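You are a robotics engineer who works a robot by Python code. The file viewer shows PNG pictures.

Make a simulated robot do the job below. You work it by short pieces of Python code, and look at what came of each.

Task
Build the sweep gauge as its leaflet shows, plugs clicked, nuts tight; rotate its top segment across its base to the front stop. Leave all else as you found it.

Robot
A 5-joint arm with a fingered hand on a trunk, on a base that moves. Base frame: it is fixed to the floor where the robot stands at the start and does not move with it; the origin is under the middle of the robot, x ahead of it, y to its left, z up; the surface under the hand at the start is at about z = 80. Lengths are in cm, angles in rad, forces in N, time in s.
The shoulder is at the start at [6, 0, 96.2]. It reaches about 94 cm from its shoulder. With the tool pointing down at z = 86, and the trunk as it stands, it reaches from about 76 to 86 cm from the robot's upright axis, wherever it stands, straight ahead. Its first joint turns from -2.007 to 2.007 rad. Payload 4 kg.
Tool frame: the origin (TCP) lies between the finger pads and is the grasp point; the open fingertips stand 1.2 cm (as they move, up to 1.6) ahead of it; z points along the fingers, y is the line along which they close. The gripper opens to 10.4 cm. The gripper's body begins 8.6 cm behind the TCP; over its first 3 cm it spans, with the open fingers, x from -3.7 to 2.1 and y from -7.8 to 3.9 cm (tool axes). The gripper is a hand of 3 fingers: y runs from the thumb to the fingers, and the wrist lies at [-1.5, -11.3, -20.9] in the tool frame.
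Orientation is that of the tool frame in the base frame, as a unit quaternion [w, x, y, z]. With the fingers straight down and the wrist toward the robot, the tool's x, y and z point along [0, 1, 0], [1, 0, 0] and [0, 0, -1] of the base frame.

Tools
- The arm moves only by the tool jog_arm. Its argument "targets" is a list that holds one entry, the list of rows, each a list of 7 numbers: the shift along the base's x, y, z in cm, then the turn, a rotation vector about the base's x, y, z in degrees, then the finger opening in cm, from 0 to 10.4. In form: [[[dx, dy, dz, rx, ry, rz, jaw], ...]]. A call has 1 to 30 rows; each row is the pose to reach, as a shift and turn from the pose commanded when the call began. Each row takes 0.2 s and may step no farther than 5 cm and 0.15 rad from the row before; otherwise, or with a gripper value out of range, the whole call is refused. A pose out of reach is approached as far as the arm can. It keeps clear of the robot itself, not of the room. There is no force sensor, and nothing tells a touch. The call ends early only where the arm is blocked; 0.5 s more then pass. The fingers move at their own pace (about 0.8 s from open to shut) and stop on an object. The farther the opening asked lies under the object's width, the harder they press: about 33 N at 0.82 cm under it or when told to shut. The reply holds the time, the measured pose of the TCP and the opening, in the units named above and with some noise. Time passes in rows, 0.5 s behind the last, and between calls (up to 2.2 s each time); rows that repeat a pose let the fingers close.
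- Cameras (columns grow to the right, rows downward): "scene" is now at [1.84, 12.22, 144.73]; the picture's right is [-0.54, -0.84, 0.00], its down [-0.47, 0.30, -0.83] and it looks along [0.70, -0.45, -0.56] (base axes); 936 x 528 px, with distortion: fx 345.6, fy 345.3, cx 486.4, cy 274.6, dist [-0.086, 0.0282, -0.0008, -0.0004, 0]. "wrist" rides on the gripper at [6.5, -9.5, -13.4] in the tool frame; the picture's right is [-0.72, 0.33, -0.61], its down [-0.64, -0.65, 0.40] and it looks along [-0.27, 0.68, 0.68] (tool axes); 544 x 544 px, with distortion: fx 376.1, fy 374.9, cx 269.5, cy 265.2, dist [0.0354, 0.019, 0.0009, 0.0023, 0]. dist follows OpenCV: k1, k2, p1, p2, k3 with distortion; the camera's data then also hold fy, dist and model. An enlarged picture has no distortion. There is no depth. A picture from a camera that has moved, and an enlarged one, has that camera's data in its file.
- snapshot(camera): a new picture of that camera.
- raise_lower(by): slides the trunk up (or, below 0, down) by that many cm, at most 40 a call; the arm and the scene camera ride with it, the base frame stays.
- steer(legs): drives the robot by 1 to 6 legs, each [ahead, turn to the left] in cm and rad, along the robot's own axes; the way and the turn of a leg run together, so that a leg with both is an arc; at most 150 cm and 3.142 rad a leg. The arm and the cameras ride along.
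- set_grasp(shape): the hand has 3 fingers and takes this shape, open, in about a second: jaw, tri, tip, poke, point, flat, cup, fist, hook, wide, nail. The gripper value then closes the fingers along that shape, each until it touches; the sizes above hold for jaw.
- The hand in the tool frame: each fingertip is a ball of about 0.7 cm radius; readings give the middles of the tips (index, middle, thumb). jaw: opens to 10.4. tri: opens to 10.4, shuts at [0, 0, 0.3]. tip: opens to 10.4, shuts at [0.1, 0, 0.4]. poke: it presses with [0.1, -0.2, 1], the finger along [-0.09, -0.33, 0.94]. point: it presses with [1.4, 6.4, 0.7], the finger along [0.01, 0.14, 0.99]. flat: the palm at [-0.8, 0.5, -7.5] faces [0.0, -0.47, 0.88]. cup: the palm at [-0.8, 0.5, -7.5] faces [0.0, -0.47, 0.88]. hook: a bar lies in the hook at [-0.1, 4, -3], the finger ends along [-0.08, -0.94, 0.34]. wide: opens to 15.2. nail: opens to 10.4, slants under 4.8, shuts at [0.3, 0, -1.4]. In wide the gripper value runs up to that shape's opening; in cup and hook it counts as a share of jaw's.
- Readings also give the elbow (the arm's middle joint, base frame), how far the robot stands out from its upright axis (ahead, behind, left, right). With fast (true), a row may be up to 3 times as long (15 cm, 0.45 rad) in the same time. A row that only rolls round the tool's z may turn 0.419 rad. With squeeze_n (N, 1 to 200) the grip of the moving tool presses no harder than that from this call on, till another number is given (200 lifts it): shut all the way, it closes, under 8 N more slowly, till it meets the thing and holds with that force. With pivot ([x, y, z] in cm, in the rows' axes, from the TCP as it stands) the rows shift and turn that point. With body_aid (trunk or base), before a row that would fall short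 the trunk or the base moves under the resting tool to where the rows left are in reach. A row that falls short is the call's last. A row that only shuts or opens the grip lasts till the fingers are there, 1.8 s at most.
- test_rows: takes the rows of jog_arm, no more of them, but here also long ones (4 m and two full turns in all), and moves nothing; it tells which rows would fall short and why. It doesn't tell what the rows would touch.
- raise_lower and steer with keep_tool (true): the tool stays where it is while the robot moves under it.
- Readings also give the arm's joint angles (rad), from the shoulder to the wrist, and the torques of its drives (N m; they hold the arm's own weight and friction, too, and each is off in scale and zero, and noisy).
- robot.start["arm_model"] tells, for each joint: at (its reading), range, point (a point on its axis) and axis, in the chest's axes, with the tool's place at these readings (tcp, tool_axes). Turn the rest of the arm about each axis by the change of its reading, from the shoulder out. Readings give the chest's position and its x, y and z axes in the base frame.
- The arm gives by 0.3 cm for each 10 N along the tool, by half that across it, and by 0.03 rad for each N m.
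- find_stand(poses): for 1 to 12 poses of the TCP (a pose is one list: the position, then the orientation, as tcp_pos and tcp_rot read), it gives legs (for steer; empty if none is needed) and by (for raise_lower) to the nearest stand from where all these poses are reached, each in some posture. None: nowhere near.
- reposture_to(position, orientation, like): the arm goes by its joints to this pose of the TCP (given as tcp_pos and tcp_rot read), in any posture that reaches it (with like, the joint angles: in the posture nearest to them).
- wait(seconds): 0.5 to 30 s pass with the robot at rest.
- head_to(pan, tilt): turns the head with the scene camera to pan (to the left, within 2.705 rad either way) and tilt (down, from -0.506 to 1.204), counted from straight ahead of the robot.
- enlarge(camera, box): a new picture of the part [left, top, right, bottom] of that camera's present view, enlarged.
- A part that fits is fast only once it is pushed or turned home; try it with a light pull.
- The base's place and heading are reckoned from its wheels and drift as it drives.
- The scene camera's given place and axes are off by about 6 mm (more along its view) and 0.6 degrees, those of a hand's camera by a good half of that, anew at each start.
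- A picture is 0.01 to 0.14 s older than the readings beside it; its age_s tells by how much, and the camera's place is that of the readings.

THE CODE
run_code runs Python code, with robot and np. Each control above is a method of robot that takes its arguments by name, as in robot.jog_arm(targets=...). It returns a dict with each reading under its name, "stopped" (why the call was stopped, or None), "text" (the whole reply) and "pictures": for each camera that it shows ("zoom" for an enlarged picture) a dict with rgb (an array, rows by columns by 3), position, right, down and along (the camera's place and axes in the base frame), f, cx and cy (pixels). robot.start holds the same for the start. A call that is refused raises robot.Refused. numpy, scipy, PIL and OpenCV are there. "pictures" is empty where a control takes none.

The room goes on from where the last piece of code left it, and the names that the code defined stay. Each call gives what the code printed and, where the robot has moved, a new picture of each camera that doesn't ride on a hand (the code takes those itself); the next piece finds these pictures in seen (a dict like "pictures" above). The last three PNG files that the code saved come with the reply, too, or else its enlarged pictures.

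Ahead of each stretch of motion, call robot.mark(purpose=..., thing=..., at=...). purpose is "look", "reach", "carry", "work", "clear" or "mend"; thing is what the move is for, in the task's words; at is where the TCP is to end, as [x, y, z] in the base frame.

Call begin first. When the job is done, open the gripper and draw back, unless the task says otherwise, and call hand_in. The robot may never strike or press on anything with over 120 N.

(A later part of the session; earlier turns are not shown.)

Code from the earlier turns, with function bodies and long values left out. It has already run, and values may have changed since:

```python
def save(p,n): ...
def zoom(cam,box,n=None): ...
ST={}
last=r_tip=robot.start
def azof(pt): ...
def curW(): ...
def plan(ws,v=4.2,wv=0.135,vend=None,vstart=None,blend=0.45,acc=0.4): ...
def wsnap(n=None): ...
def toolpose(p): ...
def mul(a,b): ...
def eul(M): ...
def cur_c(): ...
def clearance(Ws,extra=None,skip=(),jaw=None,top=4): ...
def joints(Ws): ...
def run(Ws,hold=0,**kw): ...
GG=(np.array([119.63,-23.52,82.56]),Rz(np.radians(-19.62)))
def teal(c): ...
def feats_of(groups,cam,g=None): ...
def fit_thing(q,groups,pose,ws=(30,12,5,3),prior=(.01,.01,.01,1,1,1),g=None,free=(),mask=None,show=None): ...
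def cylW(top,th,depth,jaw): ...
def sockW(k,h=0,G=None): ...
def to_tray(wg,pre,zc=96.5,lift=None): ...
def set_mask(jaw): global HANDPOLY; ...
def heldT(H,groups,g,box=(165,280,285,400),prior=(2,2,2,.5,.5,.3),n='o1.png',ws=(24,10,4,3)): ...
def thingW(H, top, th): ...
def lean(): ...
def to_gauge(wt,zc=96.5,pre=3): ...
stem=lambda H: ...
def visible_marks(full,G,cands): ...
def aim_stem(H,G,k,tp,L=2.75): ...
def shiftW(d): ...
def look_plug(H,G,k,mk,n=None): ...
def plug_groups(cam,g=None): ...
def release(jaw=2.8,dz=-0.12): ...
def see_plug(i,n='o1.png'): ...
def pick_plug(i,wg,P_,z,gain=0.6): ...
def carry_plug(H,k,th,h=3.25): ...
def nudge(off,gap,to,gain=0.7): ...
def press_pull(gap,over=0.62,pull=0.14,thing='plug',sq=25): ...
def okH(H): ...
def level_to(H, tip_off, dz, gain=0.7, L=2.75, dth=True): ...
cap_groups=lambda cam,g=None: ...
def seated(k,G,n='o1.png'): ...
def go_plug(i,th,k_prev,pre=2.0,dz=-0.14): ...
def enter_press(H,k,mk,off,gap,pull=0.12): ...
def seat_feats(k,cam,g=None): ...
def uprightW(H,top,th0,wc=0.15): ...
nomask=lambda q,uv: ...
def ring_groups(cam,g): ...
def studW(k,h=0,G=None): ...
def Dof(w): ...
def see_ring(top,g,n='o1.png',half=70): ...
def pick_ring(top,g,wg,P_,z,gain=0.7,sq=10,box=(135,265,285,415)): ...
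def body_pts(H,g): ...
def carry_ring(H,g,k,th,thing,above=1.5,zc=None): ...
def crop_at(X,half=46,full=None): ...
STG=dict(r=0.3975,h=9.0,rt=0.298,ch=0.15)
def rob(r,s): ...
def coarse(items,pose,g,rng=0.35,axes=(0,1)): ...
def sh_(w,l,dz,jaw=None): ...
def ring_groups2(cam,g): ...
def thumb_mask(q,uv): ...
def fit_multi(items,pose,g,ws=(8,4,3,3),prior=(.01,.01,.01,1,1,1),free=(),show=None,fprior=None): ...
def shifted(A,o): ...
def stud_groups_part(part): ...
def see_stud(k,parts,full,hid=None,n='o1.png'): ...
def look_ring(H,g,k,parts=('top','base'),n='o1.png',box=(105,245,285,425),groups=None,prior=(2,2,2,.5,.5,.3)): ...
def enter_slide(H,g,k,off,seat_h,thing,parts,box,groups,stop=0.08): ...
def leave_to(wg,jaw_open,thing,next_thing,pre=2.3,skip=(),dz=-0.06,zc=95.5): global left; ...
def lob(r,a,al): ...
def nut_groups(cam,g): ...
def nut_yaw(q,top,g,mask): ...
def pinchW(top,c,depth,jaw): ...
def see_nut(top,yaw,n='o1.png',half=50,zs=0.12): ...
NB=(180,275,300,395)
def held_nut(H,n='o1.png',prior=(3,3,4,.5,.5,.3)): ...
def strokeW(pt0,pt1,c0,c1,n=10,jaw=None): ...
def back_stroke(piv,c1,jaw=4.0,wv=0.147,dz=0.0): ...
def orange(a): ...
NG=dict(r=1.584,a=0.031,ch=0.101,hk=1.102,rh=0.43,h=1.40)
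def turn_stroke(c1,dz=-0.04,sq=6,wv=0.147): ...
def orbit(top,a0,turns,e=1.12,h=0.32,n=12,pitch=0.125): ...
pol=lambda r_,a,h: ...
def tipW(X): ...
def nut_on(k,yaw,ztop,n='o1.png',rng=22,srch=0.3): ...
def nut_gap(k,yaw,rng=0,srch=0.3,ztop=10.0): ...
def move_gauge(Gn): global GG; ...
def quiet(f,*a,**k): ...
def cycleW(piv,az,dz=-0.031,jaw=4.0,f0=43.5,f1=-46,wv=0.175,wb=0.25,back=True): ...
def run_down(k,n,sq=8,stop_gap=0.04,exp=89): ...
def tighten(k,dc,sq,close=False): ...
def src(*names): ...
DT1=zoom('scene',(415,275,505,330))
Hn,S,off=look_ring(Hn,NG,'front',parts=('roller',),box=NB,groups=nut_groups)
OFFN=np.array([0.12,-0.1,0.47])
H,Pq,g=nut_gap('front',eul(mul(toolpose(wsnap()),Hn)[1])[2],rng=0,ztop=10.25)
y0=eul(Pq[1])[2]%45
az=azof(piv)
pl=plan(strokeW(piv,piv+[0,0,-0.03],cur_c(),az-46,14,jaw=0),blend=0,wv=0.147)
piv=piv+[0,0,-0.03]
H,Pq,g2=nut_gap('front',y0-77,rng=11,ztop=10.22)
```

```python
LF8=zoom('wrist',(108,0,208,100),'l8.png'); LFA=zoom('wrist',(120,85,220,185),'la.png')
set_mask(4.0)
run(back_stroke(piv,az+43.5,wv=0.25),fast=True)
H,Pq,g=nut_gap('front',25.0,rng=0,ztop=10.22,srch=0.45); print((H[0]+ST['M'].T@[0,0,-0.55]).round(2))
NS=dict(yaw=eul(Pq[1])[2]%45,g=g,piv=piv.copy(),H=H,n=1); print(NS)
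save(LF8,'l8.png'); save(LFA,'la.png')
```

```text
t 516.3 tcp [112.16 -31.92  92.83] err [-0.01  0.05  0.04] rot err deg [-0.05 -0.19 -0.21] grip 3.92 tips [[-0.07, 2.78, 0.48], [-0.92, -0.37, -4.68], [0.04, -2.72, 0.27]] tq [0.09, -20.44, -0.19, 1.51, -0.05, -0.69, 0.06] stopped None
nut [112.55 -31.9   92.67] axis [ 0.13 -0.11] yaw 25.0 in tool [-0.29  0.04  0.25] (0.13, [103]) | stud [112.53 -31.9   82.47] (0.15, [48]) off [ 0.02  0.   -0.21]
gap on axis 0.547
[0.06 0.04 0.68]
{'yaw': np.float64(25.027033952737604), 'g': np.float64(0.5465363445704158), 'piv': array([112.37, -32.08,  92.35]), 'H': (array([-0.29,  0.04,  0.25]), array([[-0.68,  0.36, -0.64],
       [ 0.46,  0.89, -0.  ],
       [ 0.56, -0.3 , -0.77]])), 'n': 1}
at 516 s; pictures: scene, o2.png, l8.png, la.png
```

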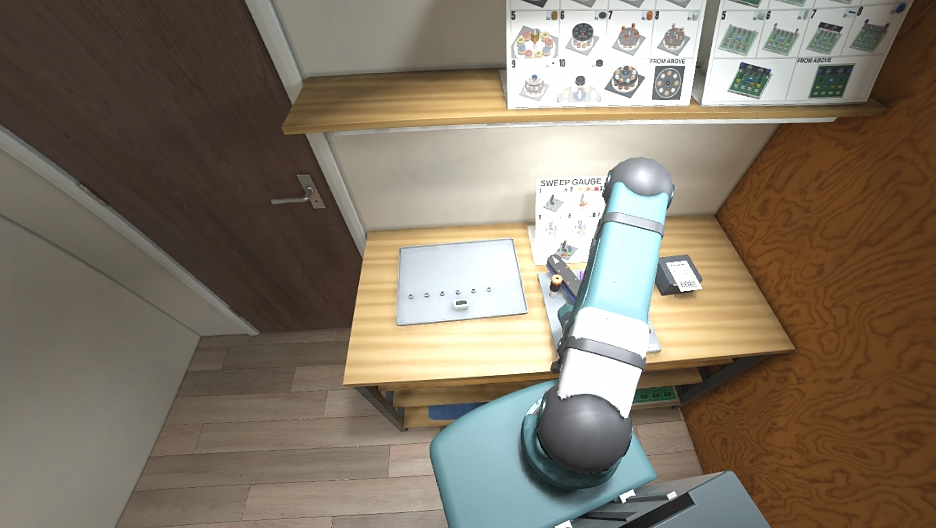

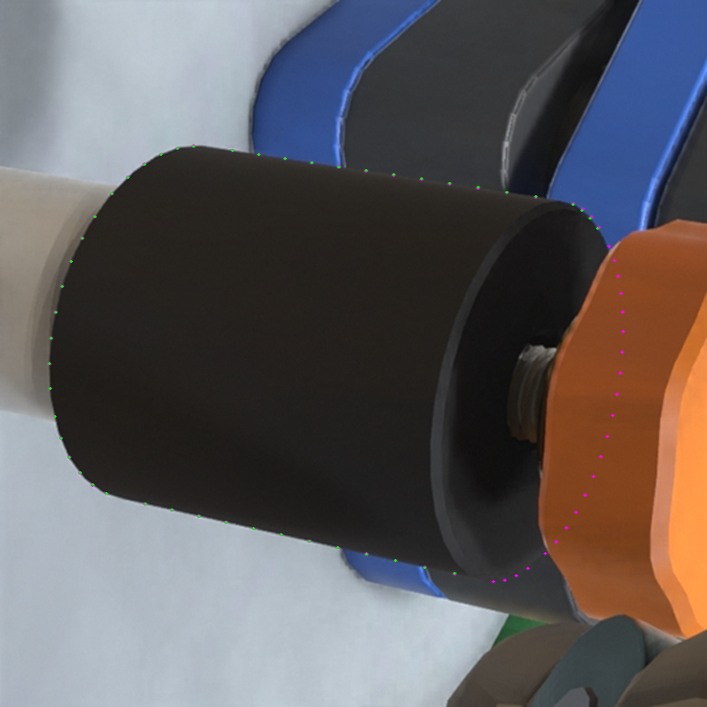

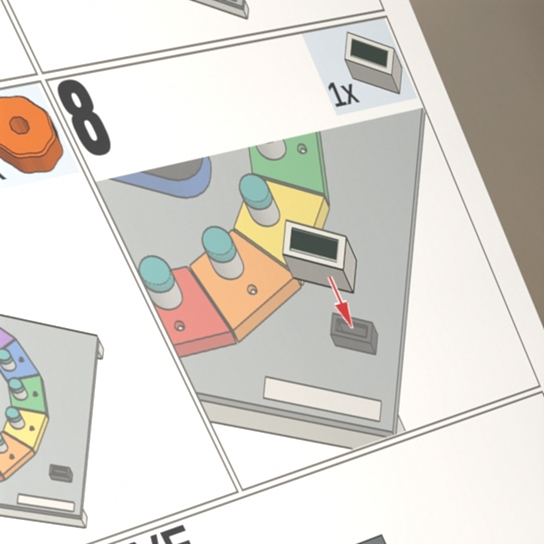

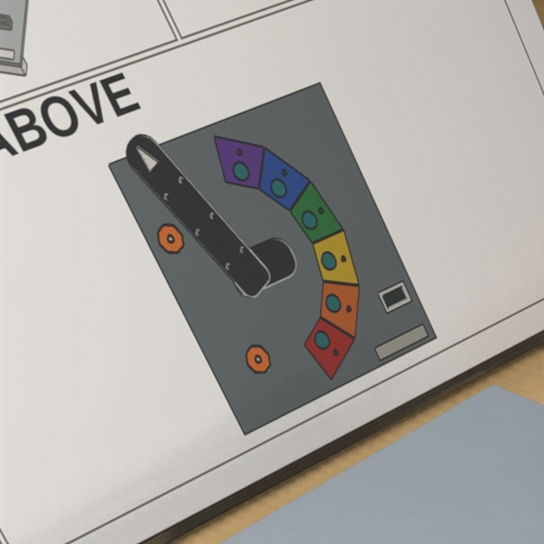

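```python
robot.mark(purpose='work',thing='nut',at=[float(x) for x in curW()[:3]])
run_down('front',4,sq=8,stop_gap=0.1)
```

```text
t 523 turned 86.3 yaw 28.8 gap 0.530 (-0.016) nut [112.41 -31.86  92.72] axis pt [ 0.09 -0.2   0.53] tq [0.19, -20.09]
t 530 turned 90.4 yaw 28.3 gap 0.483 (-0.047) nut [112.61 -31.96  92.62] axis pt [ 0.12 -0.08  0.54] tq [0.23, -20.2]
t 538 turned 89.6 yaw 28.7 gap 0.456 (-0.028) nut [112.5 -32.   92.6] axis pt [ 0.05 -0.09  0.55] tq [0.1, -20.09]
t 545 turned 88.3 yaw 30.4 gap 0.428 (-0.028) nut [112.56 -31.93  92.66] axis pt [ 0.15 -0.07  0.6 ] tq [0.04, -20.2]
at 545 s; pictures: scene, o1.png, o2.png
```

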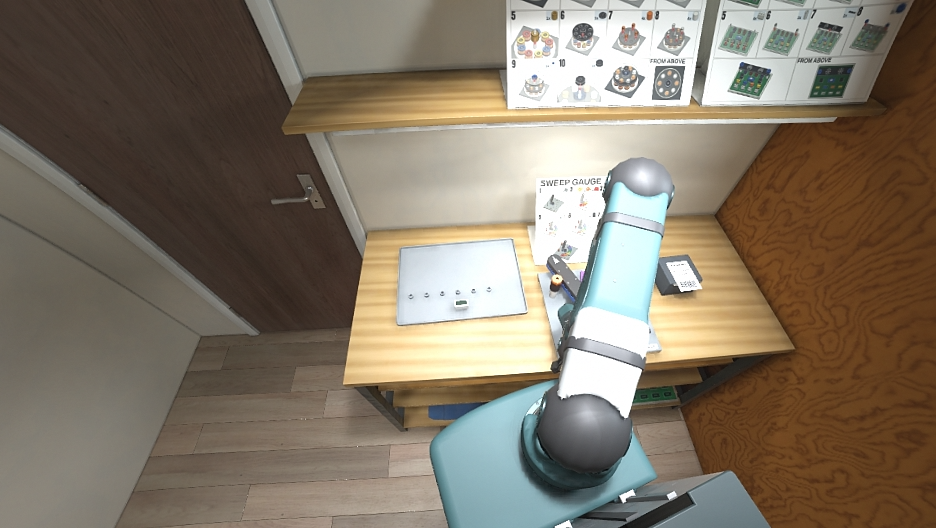

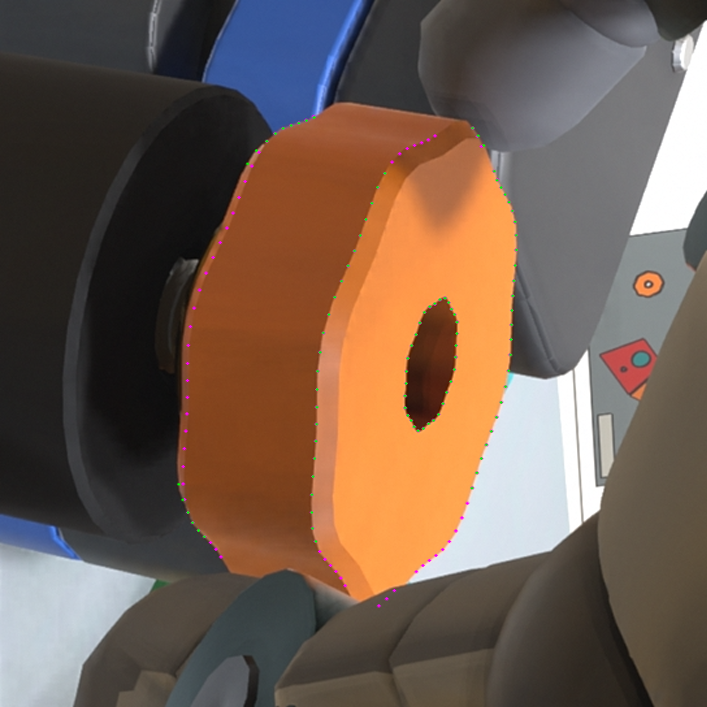

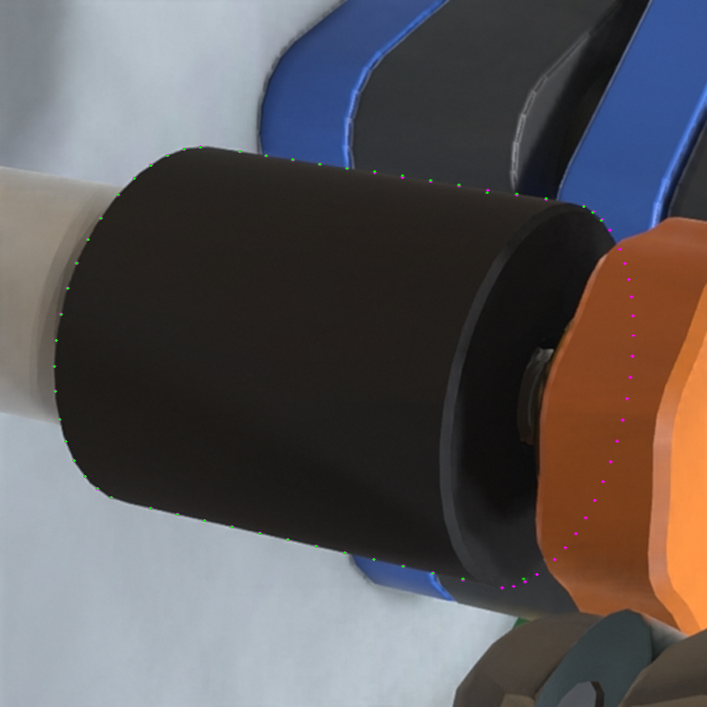

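```python
run_down('front',6,sq=8,stop_gap=0.1)
```

```text
t 552 turned 89.7 yaw 30.7 gap 0.405 (-0.023) nut [112.15 -32.22  92.75] axis pt [ 0.26 -0.38  0.05] tq [-0.23, -20.01]
t 559 turned 91.4 yaw 29.3 gap 0.367 (-0.038) nut [111.98 -32.26  92.59] axis pt [ 0.21 -0.31  0.19] tq [0.11, -20.95]
t 566 turned 91.9 yaw 27.4 gap 0.328 (-0.039) nut [112.57 -31.97  92.52] axis pt [0.02 0.07 0.79] tq [0.09, -20.1]
t 573 turned 88.4 yaw 29.0 gap 0.302 (-0.027) nut [112.5  -32.08  92.48] axis pt [0.16 0.01 0.59] tq [-0.05, -20.48]
t 580 turned 90.2 yaw 28.9 gap 0.268 (-0.034) nut [112.51 -31.89  92.47] axis pt [0.06 0.05 0.59] tq [-0.91, -20.3]
t 587 turned 90.1 yaw 28.8 gap 0.236 (-0.032) nut [112.52 -32.    92.47] axis pt [ 0.11 -0.11  0.54] tq [0.03, -20.1]
at 587 s; pictures: scene, o1.png, o2.png
```

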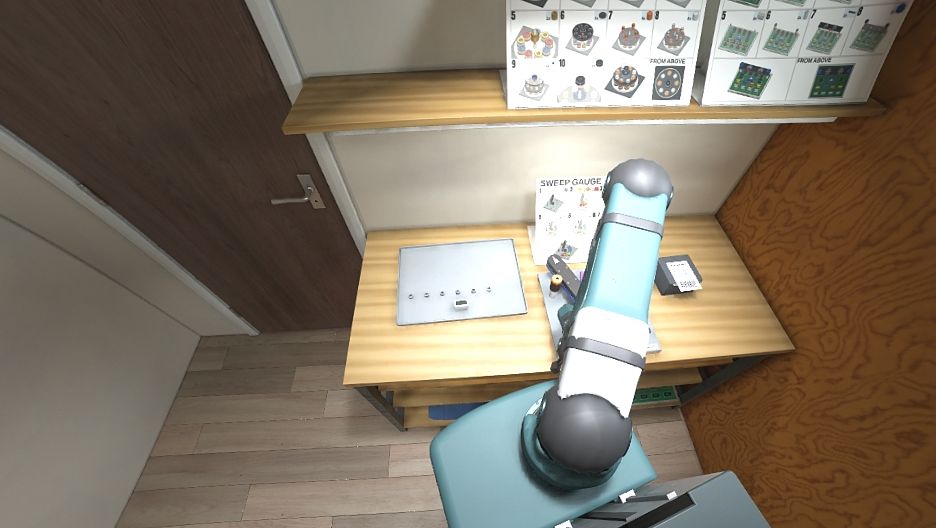

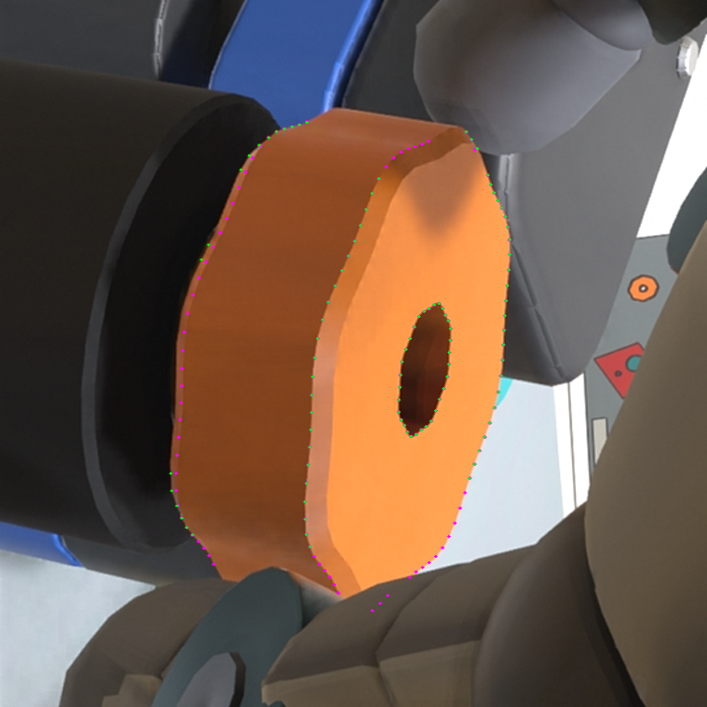

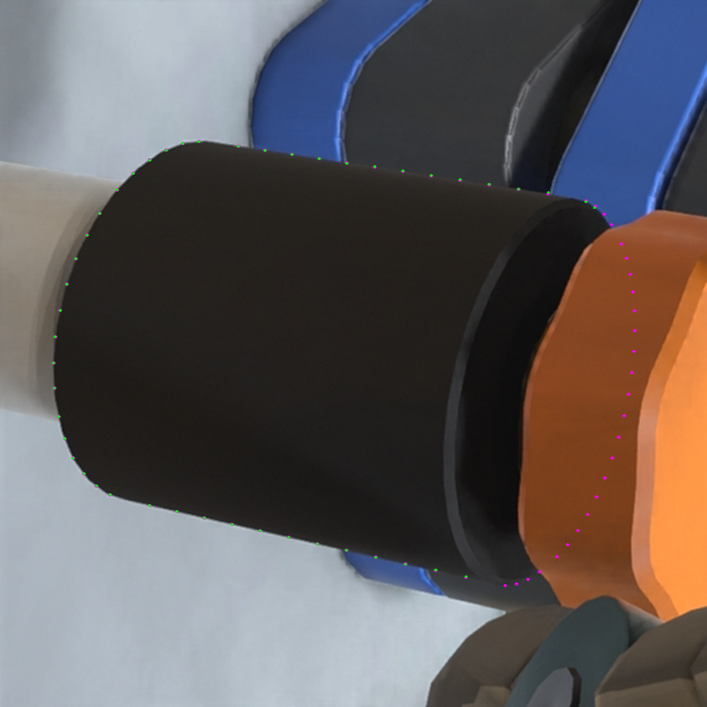

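```python
def run_down(k,n,sq=8,stop_gap=0.04,exp=89):
    for i in range(n):
        ax=ST['p']+ST['M']@NS['H'][0]-[0,0,0.55]
        if np.linalg.norm(ax-NS['piv'])<0.3: NS['piv']=NS['piv']+0.4*(ax-NS['piv'])
        az=azof(NS['piv']); pl=cycleW(NS['piv'],az); assert len(pl)<=30; quiet(run,pl,squeeze_n=sq,fast=True); NS['piv']=NS['piv']-[0,0,0.031]
        H,Pq,g=quiet(nut_gap,k,NS['yaw']-exp,rng=11,srch=0.25,ztop=9.58+NS['g']); y=eul(Pq[1])[2]%45; d=exp-5+((NS['yaw']-y-exp+5+22.5)%45-22.5)
        print('t %.0f turned %.1f yaw %.1f gap %.3f (%.3f) nut %s axis pt %s tq %s'%(last['t'],d,y,g,g-NS['g'],Pq[0].round(2),(H[0]+ST['M'].T@[0,0,-0.55]).round(2),last['joint torques'][:2]))
        dg=g-NS['g']; NS.update(yaw=y,g=g,H=H,P=Pq,n=NS['n']+1)
        if abs(d-exp)>8 or dg>-0.012 or g<stop_gap: print('STOP'); break
print(studW('front',0))
run_down('front',4,sq=8,stop_gap=0.1)
```

```text
[112.56 -32.01  82.56]
t 594 turned 89.7 yaw 29.1 gap 0.207 (-0.029) nut [112.51 -31.94  92.37] axis pt [ 0.08 -0.05  0.51] tq [0.04, -20.36]
t 601 turned 89.4 yaw 29.6 gap 0.177 (-0.030) nut [112.51 -31.96  92.28] axis pt [ 0.15 -0.06  0.46] tq [0.07, -20.29]
t 608 turned 89.1 yaw 30.5 gap 0.148 (-0.030) nut [112.18 -32.3   92.43] axis pt [ 0.19 -0.38  0.11] tq [0.26, -20.12]
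t 615 turned 89.5 yaw 31.0 gap 0.113 (-0.035) nut [112.5  -31.96  92.3 ] axis pt [ 0.06 -0.09  0.49] tq [-0.04, -20.36]
at 615 s; pictures: scene, o1.png, o2.png
```

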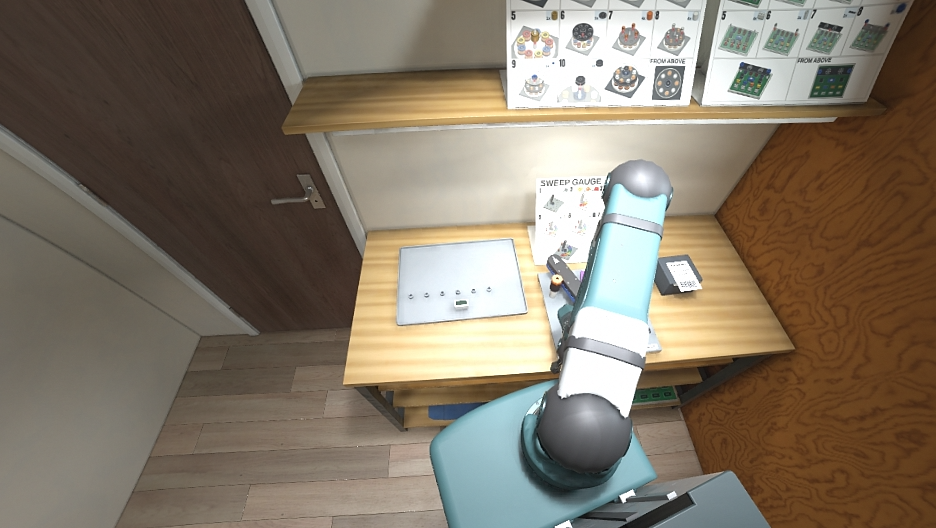

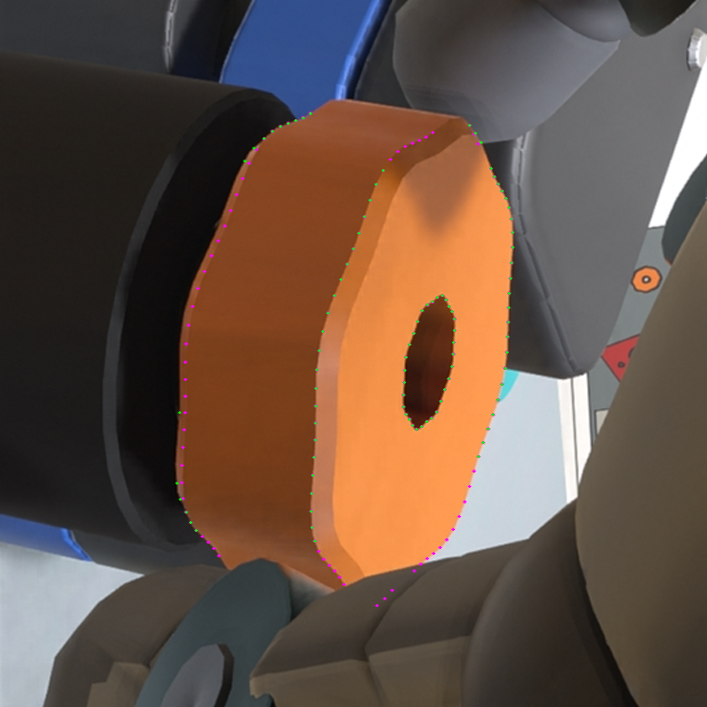

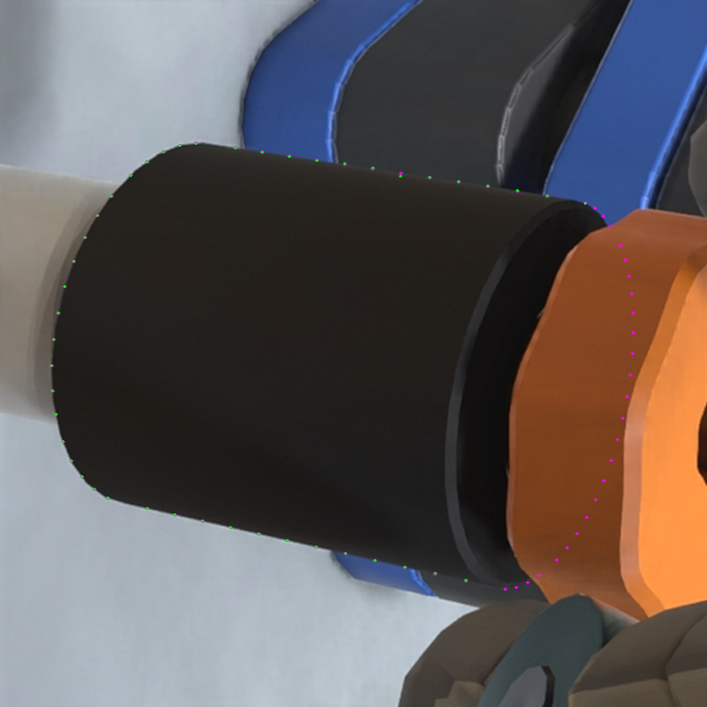

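```python
run_down('front',1,sq=8,stop_gap=0.05); print(cur_c(), NS['yaw'], (cur_c()-NS['yaw']-22.5+22.5)%45-22.5, NS['piv'], last['joint torques'])
```

```text
t 621 turned 90.5 yaw 30.5 gap 0.091 (-0.022) nut [112.1  -32.22  92.46] axis pt [ 0.25 -0.39  0.12] tq [-0.42, -19.99]
87.51699898654674 30.500462203403274 -10.483463216856535 [112.54 -32.03  91.75] [-0.42, -19.99, 0.05, 1.91, -0.01, -0.76, -0.01]
at 621 s; pictures: scene, o1.png, o2.png
```

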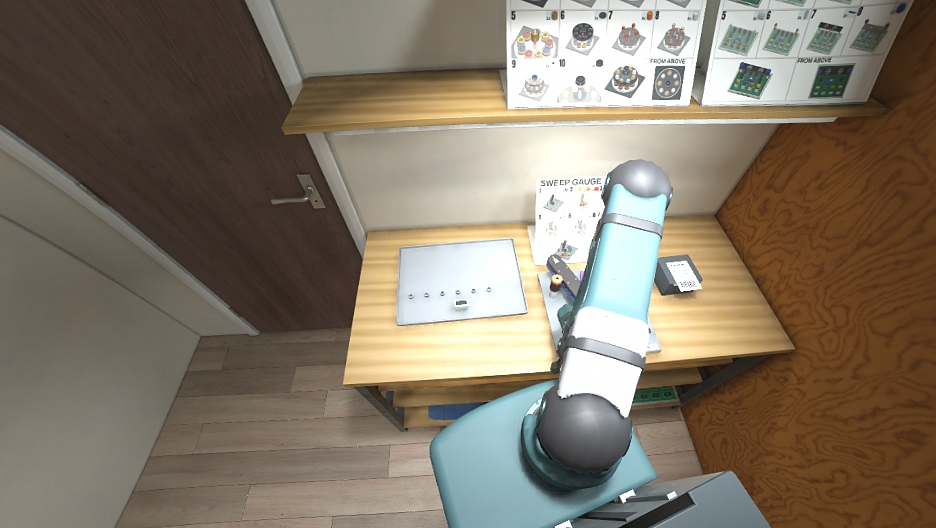

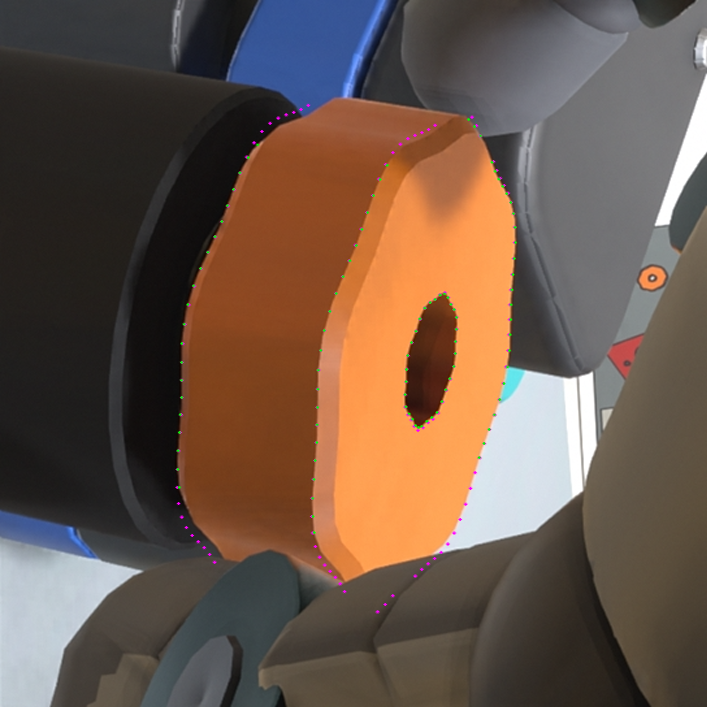

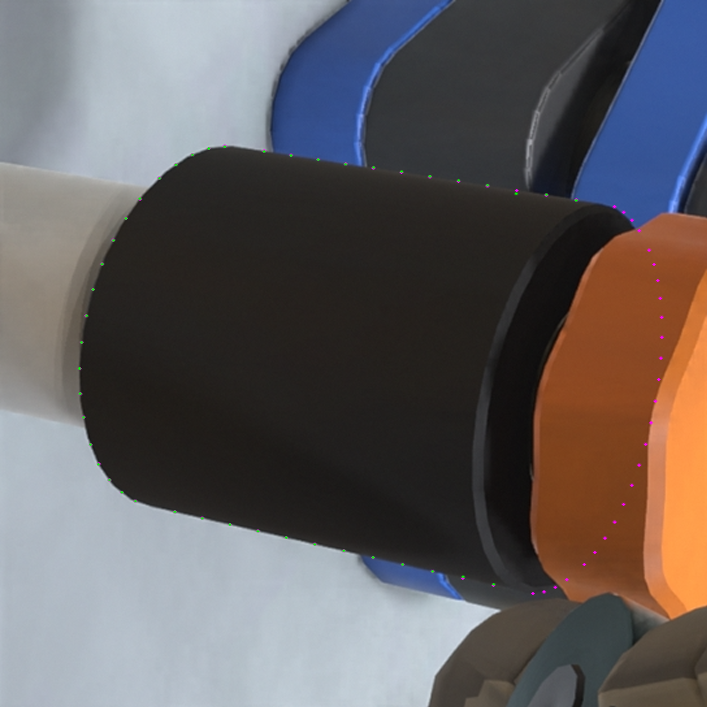

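```python
def tighten2(k,dc,sq,close=False,jaw=0,wv=0.13):
    piv=NS['piv']; c0=cur_c(); pre=[]
    keep=ST['jaw']
    if close: a=curW(); a[5]=jaw; pre=[a]
    ST['jaw']=jaw; pl=plan(strokeW(ST['p']+ST['M']@OFFN,piv,c0,c0-dc,8,jaw=jaw),blend=0,wv=wv); ST['jaw']=keep
    run(pre+list(pl),squeeze_n=sq); set_mask(2.8)
    H,Pq,off=quiet(nut_on,k,NS['yaw']-dc*0.7,9.68,rng=22,srch=0.3); y=eul(Pq[1])[2]%45; d=dc-39+(NS['yaw']-y-dc+39)%45
    print('hand turned %.0f to phi %.0f; nut turned %.1f yaw %.1f'%(dc,cur_c()-azof(piv),d,y),'nut',Pq[0],'axis',np.degrees(Pq[1][:2,2]),'axis pt',(H[0]+ST['M'].T@[0,0,-0.55]).round(2),'off',off); NS.update(yaw=y,H=H,P=Pq); return d
tighten2('front',55,10,close=True,wv=0.147)
```

```text
t 624.8 tcp [112.83 -31.95  92.18] err [ 0.11  0.17 -0.02] rot err deg [-0.02  0.09 -0.11] grip 2.49 tips [[0.01, 1.89, 0.41], [-0.83, -0.23, -5.94], [-0.07, -2.23, 0.32]] tq [0.72, -20.54, -0.06, 0.8, -0.03, -0.4, 0.01] stopped None
hand turned 55 to phi -12; nut turned 51.8 yaw 23.7 nut [112.65 -31.95  92.34] axis [-0.03  0.02] axis pt [ 0.1  -0.17  0.46] off [-0.01  0.   -0.65]
at 625 s; pictures: scene, o1.png, o2.png
```

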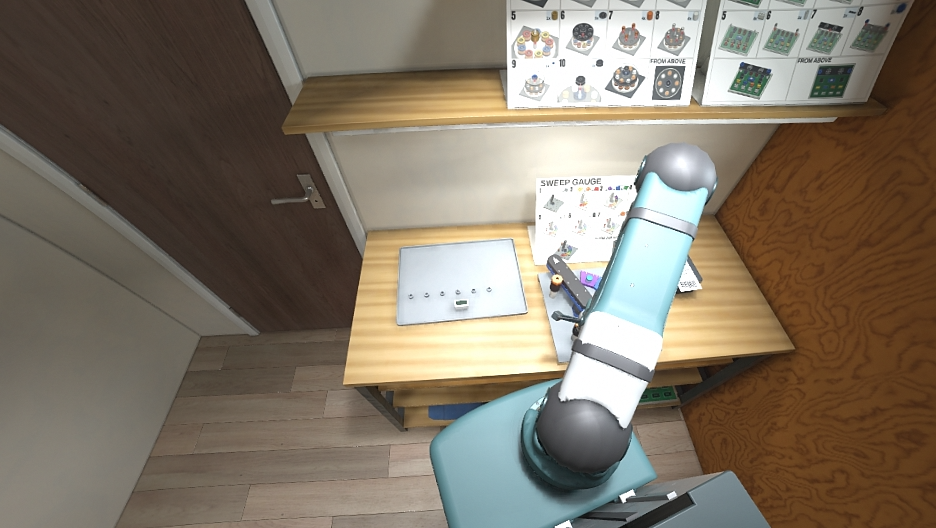

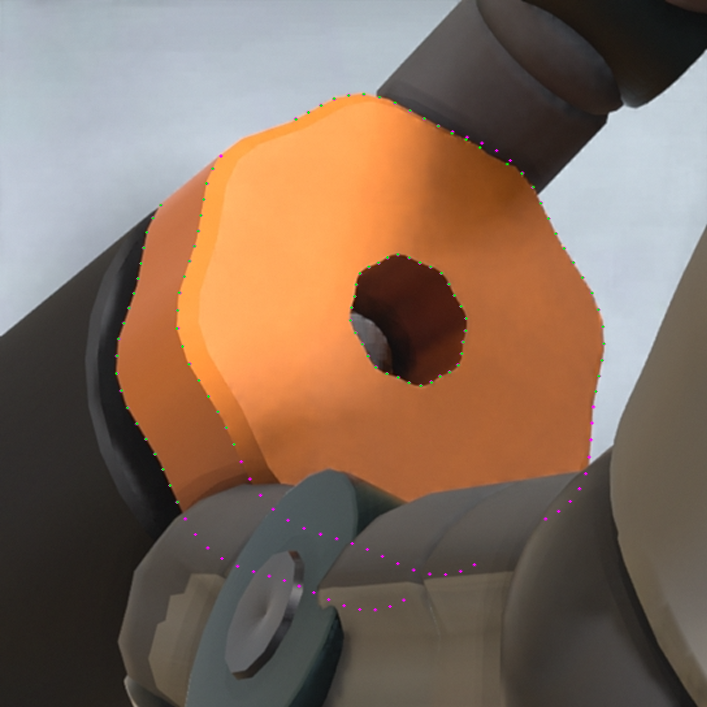

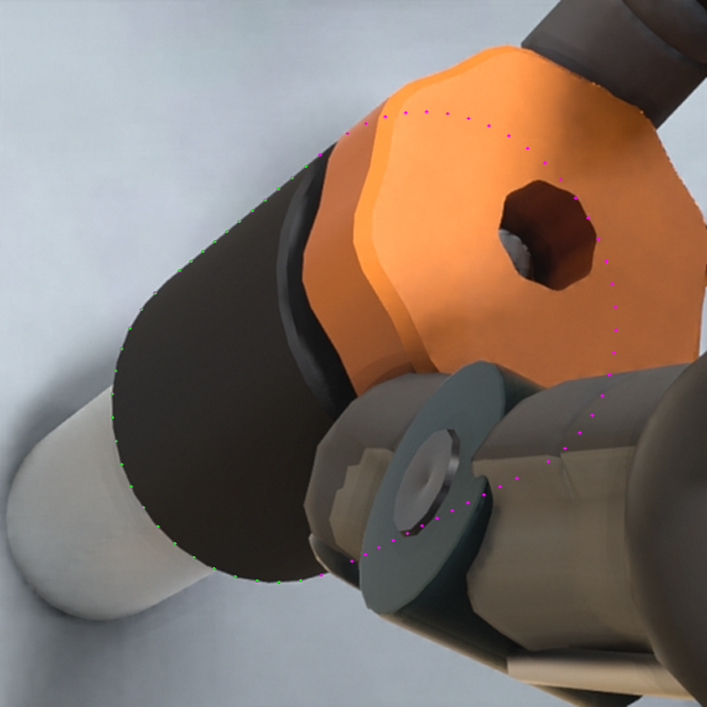

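```python
tighten2('front',34,12,wv=0.13)
```

```text
t 626.7 tcp [112.73 -32.22  92.15] err [0.1 0.2 0.1] rot err deg [-0.22  0.2   0.18] grip 2.48 tips [[0.17, 1.9, 0.39], [-0.83, -0.23, -5.94], [-0.15, -2.07, 0.27]] tq [0.16, -18.55, -0.05, 2.12, -0.02, -0.5, 0.14] stopped None
hand turned 34 to phi -46; nut turned 26.4 yaw 42.3 nut [112.68 -31.94  92.27] axis [-0.08 -0.29] axis pt [ 0.09 -0.16  0.47] off [ 0.01  0.   -0.68]
at 627 s; pictures: scene, o1.png, o2.png
```

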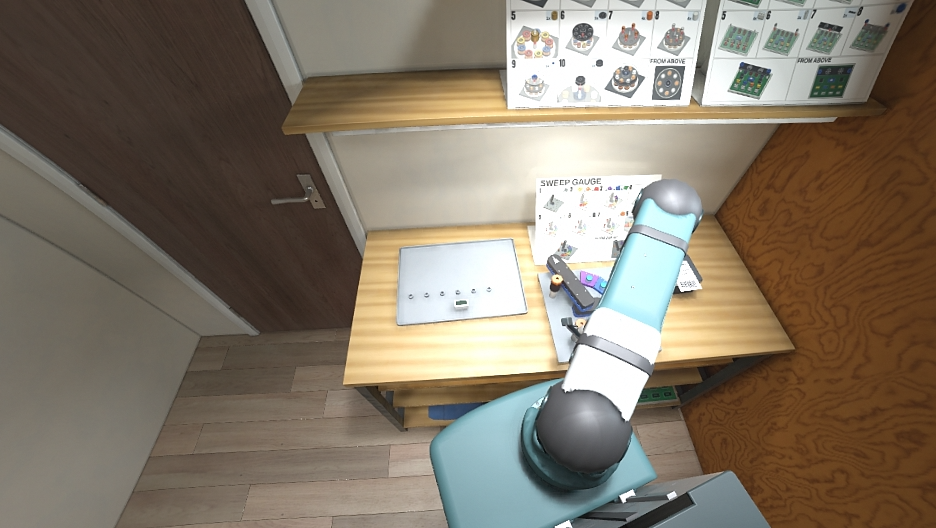

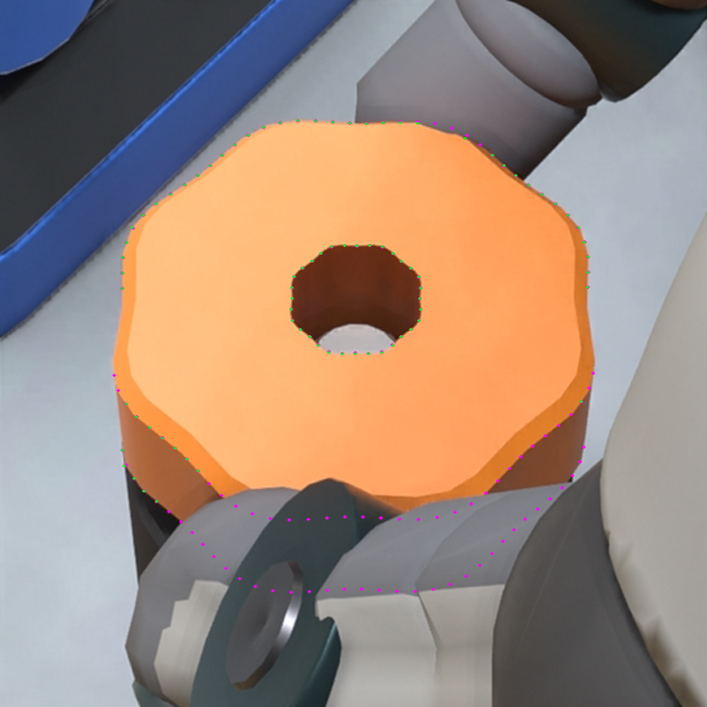

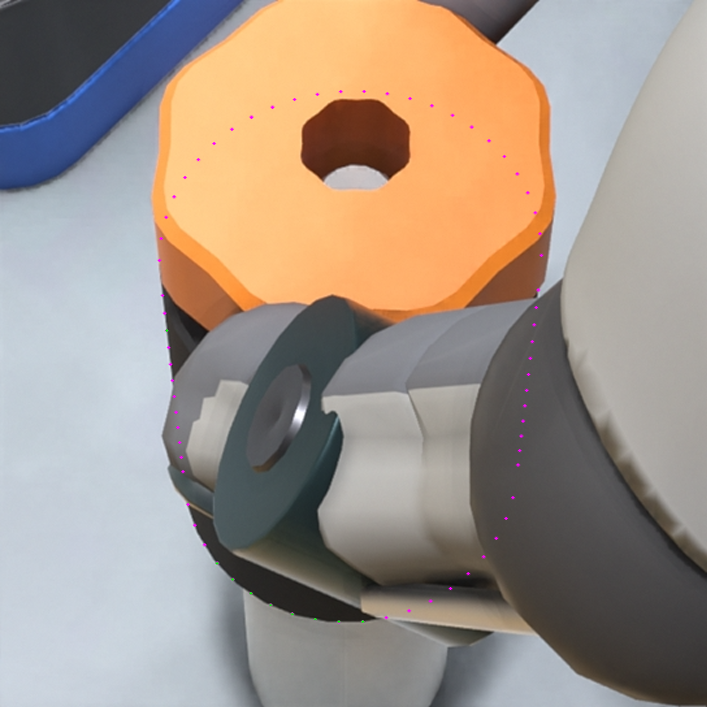

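```python
OFFN=np.array([0.10,-0.1,0.44]); set_mask(4.0)
NS['piv']=NS['piv']-[0,0,0.03]; piv=NS['piv']
run(back_stroke(piv,NS['yaw']+22.5,wv=0.25),fast=True)
H,Pq,off=nut_on('front',NS['yaw'],9.68,rng=0); print((H[0]+ST['M'].T@[0,0,-0.55]).round(2), cur_c(), eul(Pq[1])[2]%45); NS.update(yaw=eul(Pq[1])[2]%45,H=H,P=Pq)
```

```text
t 629.6 tcp [112.62 -31.95  92.06] err [ 0.06 -0.02 -0.11] rot err deg [-0.15 -0.04  0.06] grip 3.98 tips [[-0.03, 2.7, 0.4], [-0.82, -0.34, -4.71], [0.06, -2.8, 0.32]] tq [-0.58, -20.91, -0.11, 0.87, -0.07, -0.71, -0.01] stopped None
nut [112.46 -31.91  92.41] axis [-0.02 -0.26] yaw 43.6 in tool [-0.05 -0.13 -0.23] (0.14, [97]) | stud [112.46 -31.92  82.67] (0.1, [38]) off [ 0.    0.   -0.66]
[ 0.11 -0.13  0.29] 64.83221770429915 43.644063583003806
at 630 s; pictures: scene, o1.png, o2.png
```

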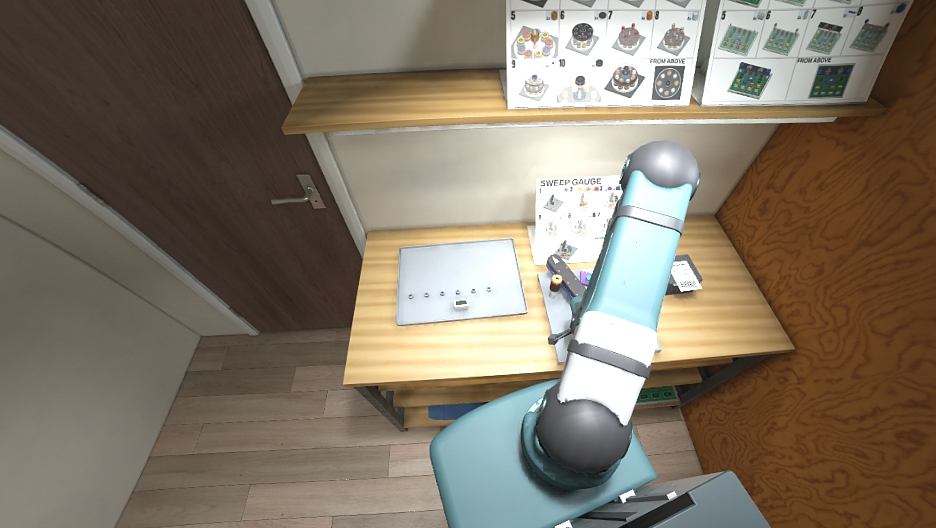

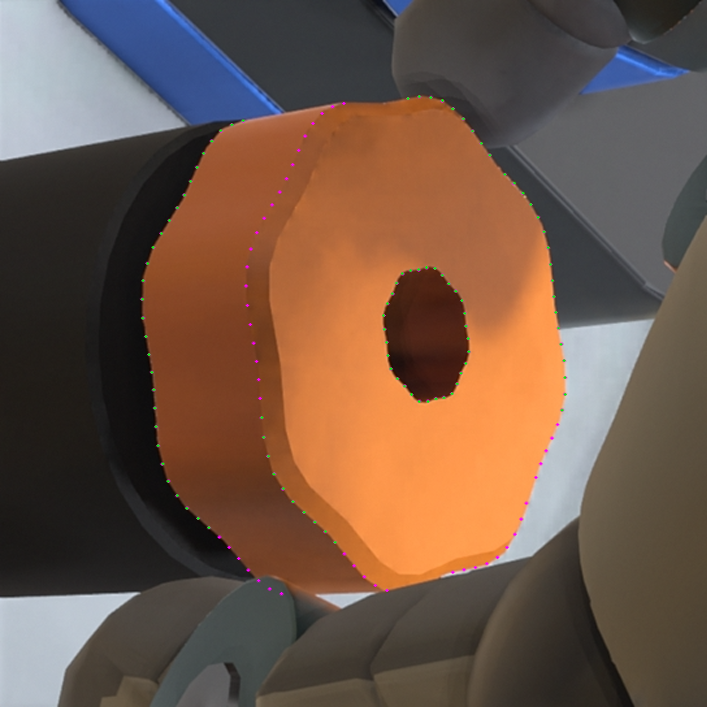

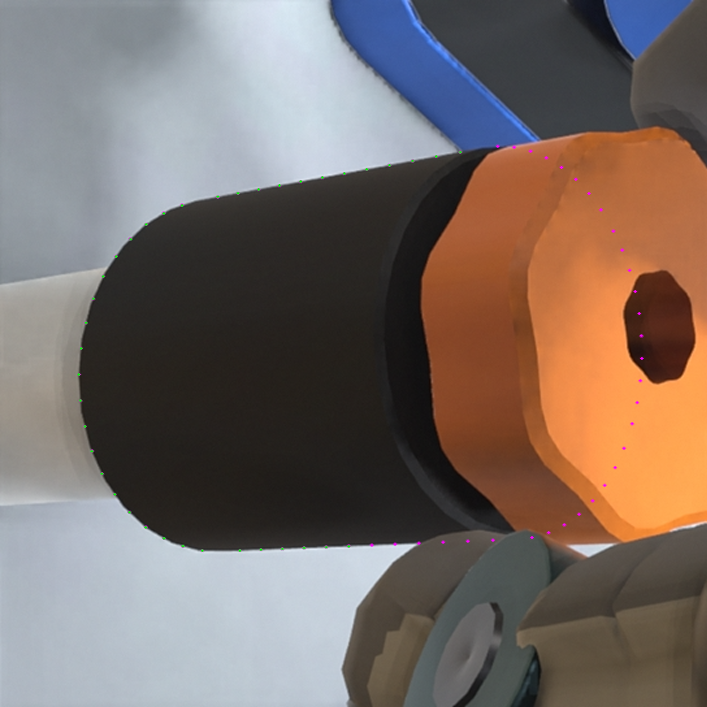

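```python
NS['piv']=NS['piv']+[0,0,0.08]
robot.mark(purpose='work',thing='nut',at=[float(x) for x in curW()[:3]])
tighten2('front',30,19,close=True,wv=0.11)
```

```text
t 632.7 tcp [112.77 -31.84  92.17] err [ 0.07  0.24 -0.06] rot err deg [-0.22 -0.13  0.24] grip 2.28 tips [[0.18, 1.88, 0.5], [-0.91, -0.22, -5.85], [-0.33, -2.1, 0.23]] tq [1.44, -21.78, 0.08, 1.12, -0.01, -0.77, 0.19] stopped None
hand turned 30 to phi -9; nut turned 12.4 yaw 31.2 nut [112.58 -32.02  92.19] axis [0.03 0.01] axis pt [-0.01 -0.19  0.32] off [ 0.    0.01 -0.68]
at 633 s; pictures: scene, o1.png, o2.png
```

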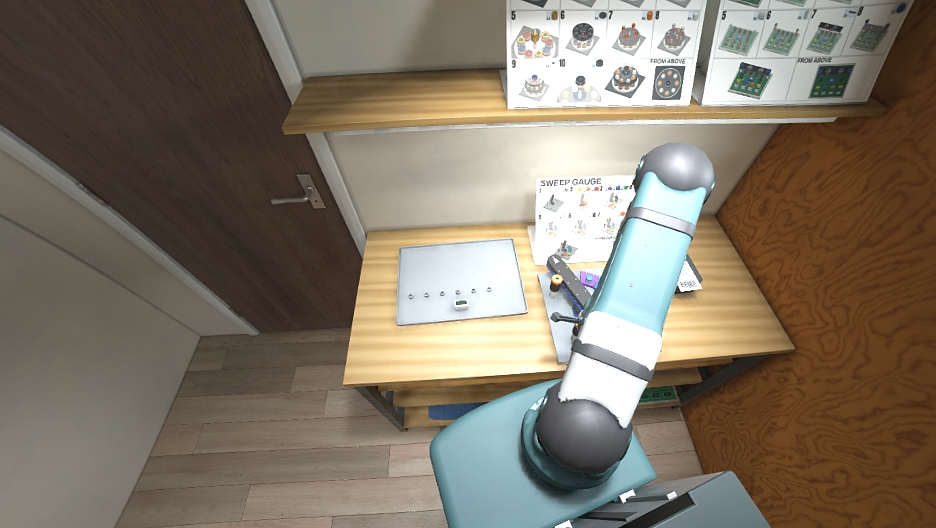

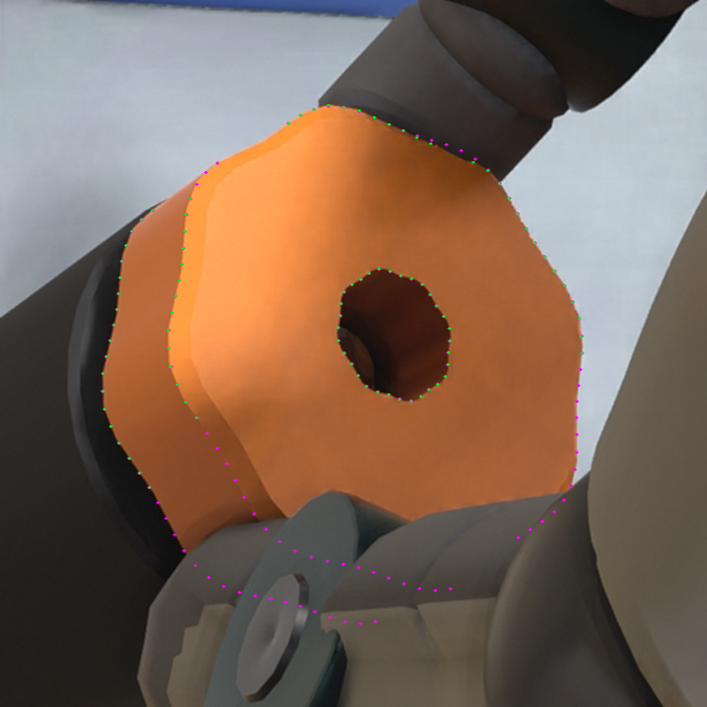

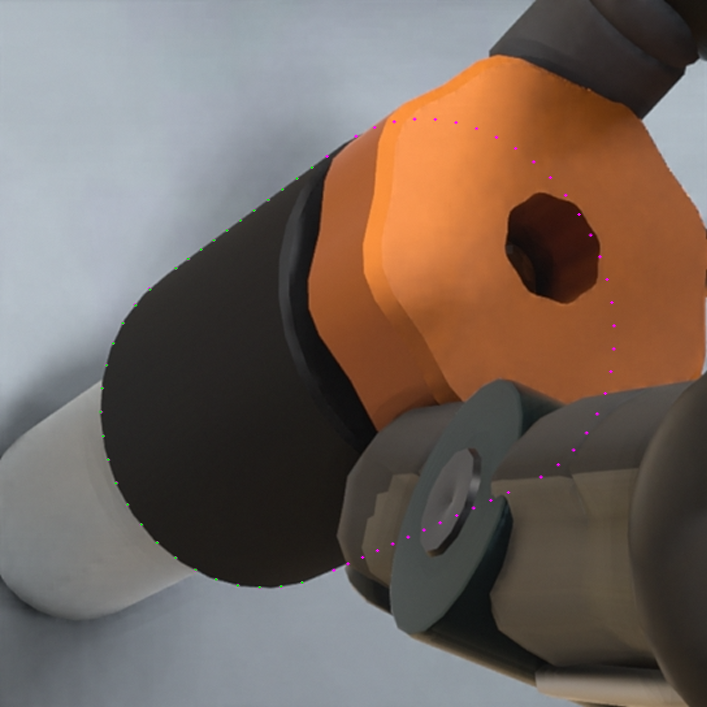

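```python
tighten2('front',15,19,wv=0.1)
```

```text
t 634.0 tcp [112.79 -32.01  92.2 ] err [0.08 0.19 0.  ] rot err deg [-0.45 -0.14  0.64] grip 2.11 tips [[0.11, 1.95, 0.42], [-0.91, -0.22, -5.85], [-0.3, -1.98, 0.3]] tq [0.63, -19.2, -0.24, 1.94, -0.02, -0.28, 0.37] stopped None
hand turned 15 to phi -24; nut turned 13.0 yaw 18.2 nut [112.47 -31.94  92.34] axis [ 0.   -0.08] axis pt [-0.   -0.12  0.34] off [-0.01  0.   -0.63]
at 634 s; pictures: scene, o1.png, o2.png
```

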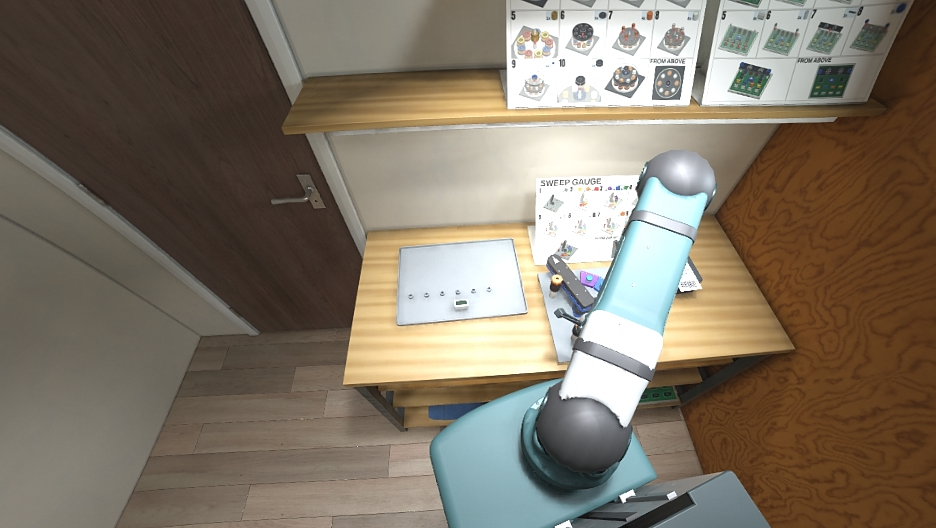

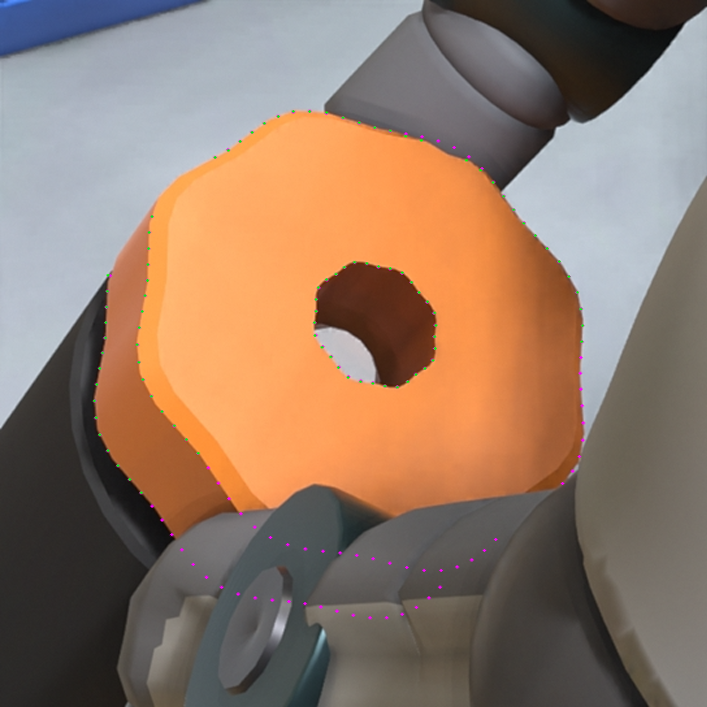

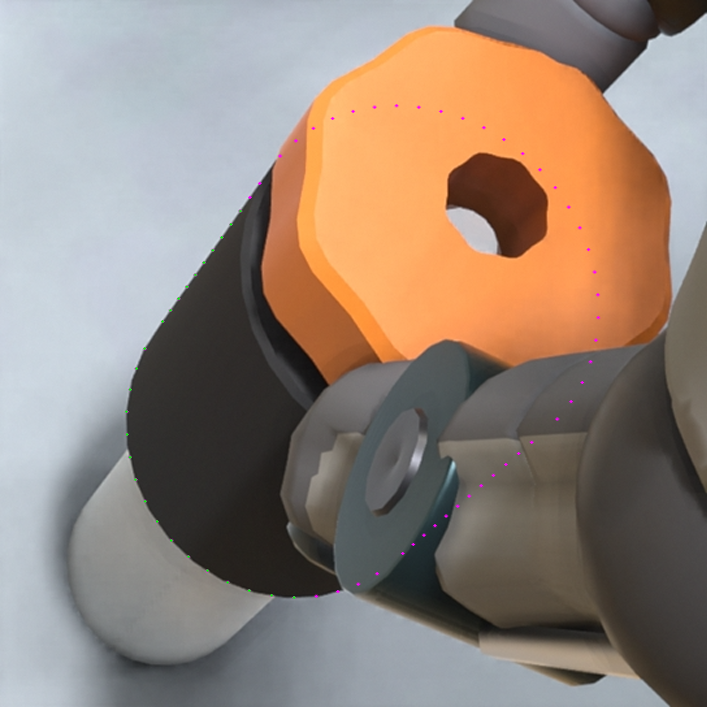

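```python
tighten2('front',12,19,wv=0.1)
```

```text
t 635.3 tcp [112.65 -31.86  92.15] err [-0.03  0.44  0.  ] rot err deg [-0.22 -0.51  0.71] grip 2.11 tips [[0.07, 2.0, 0.52], [-0.91, -0.22, -5.85], [-0.36, -1.98, 0.18]] tq [0.46, -19.5, -0.07, 2.76, -0.01, -0.31, 0.44] stopped None
hand turned 12 to phi -36; nut turned 6.3 yaw 11.9 nut [112.63 -31.95  92.26] axis [-0.1  -0.22] axis pt [-0.07 -0.02  0.33] off [ 0.02  0.01 -0.7 ]
at 635 s; pictures: scene, o1.png, o2.png
```

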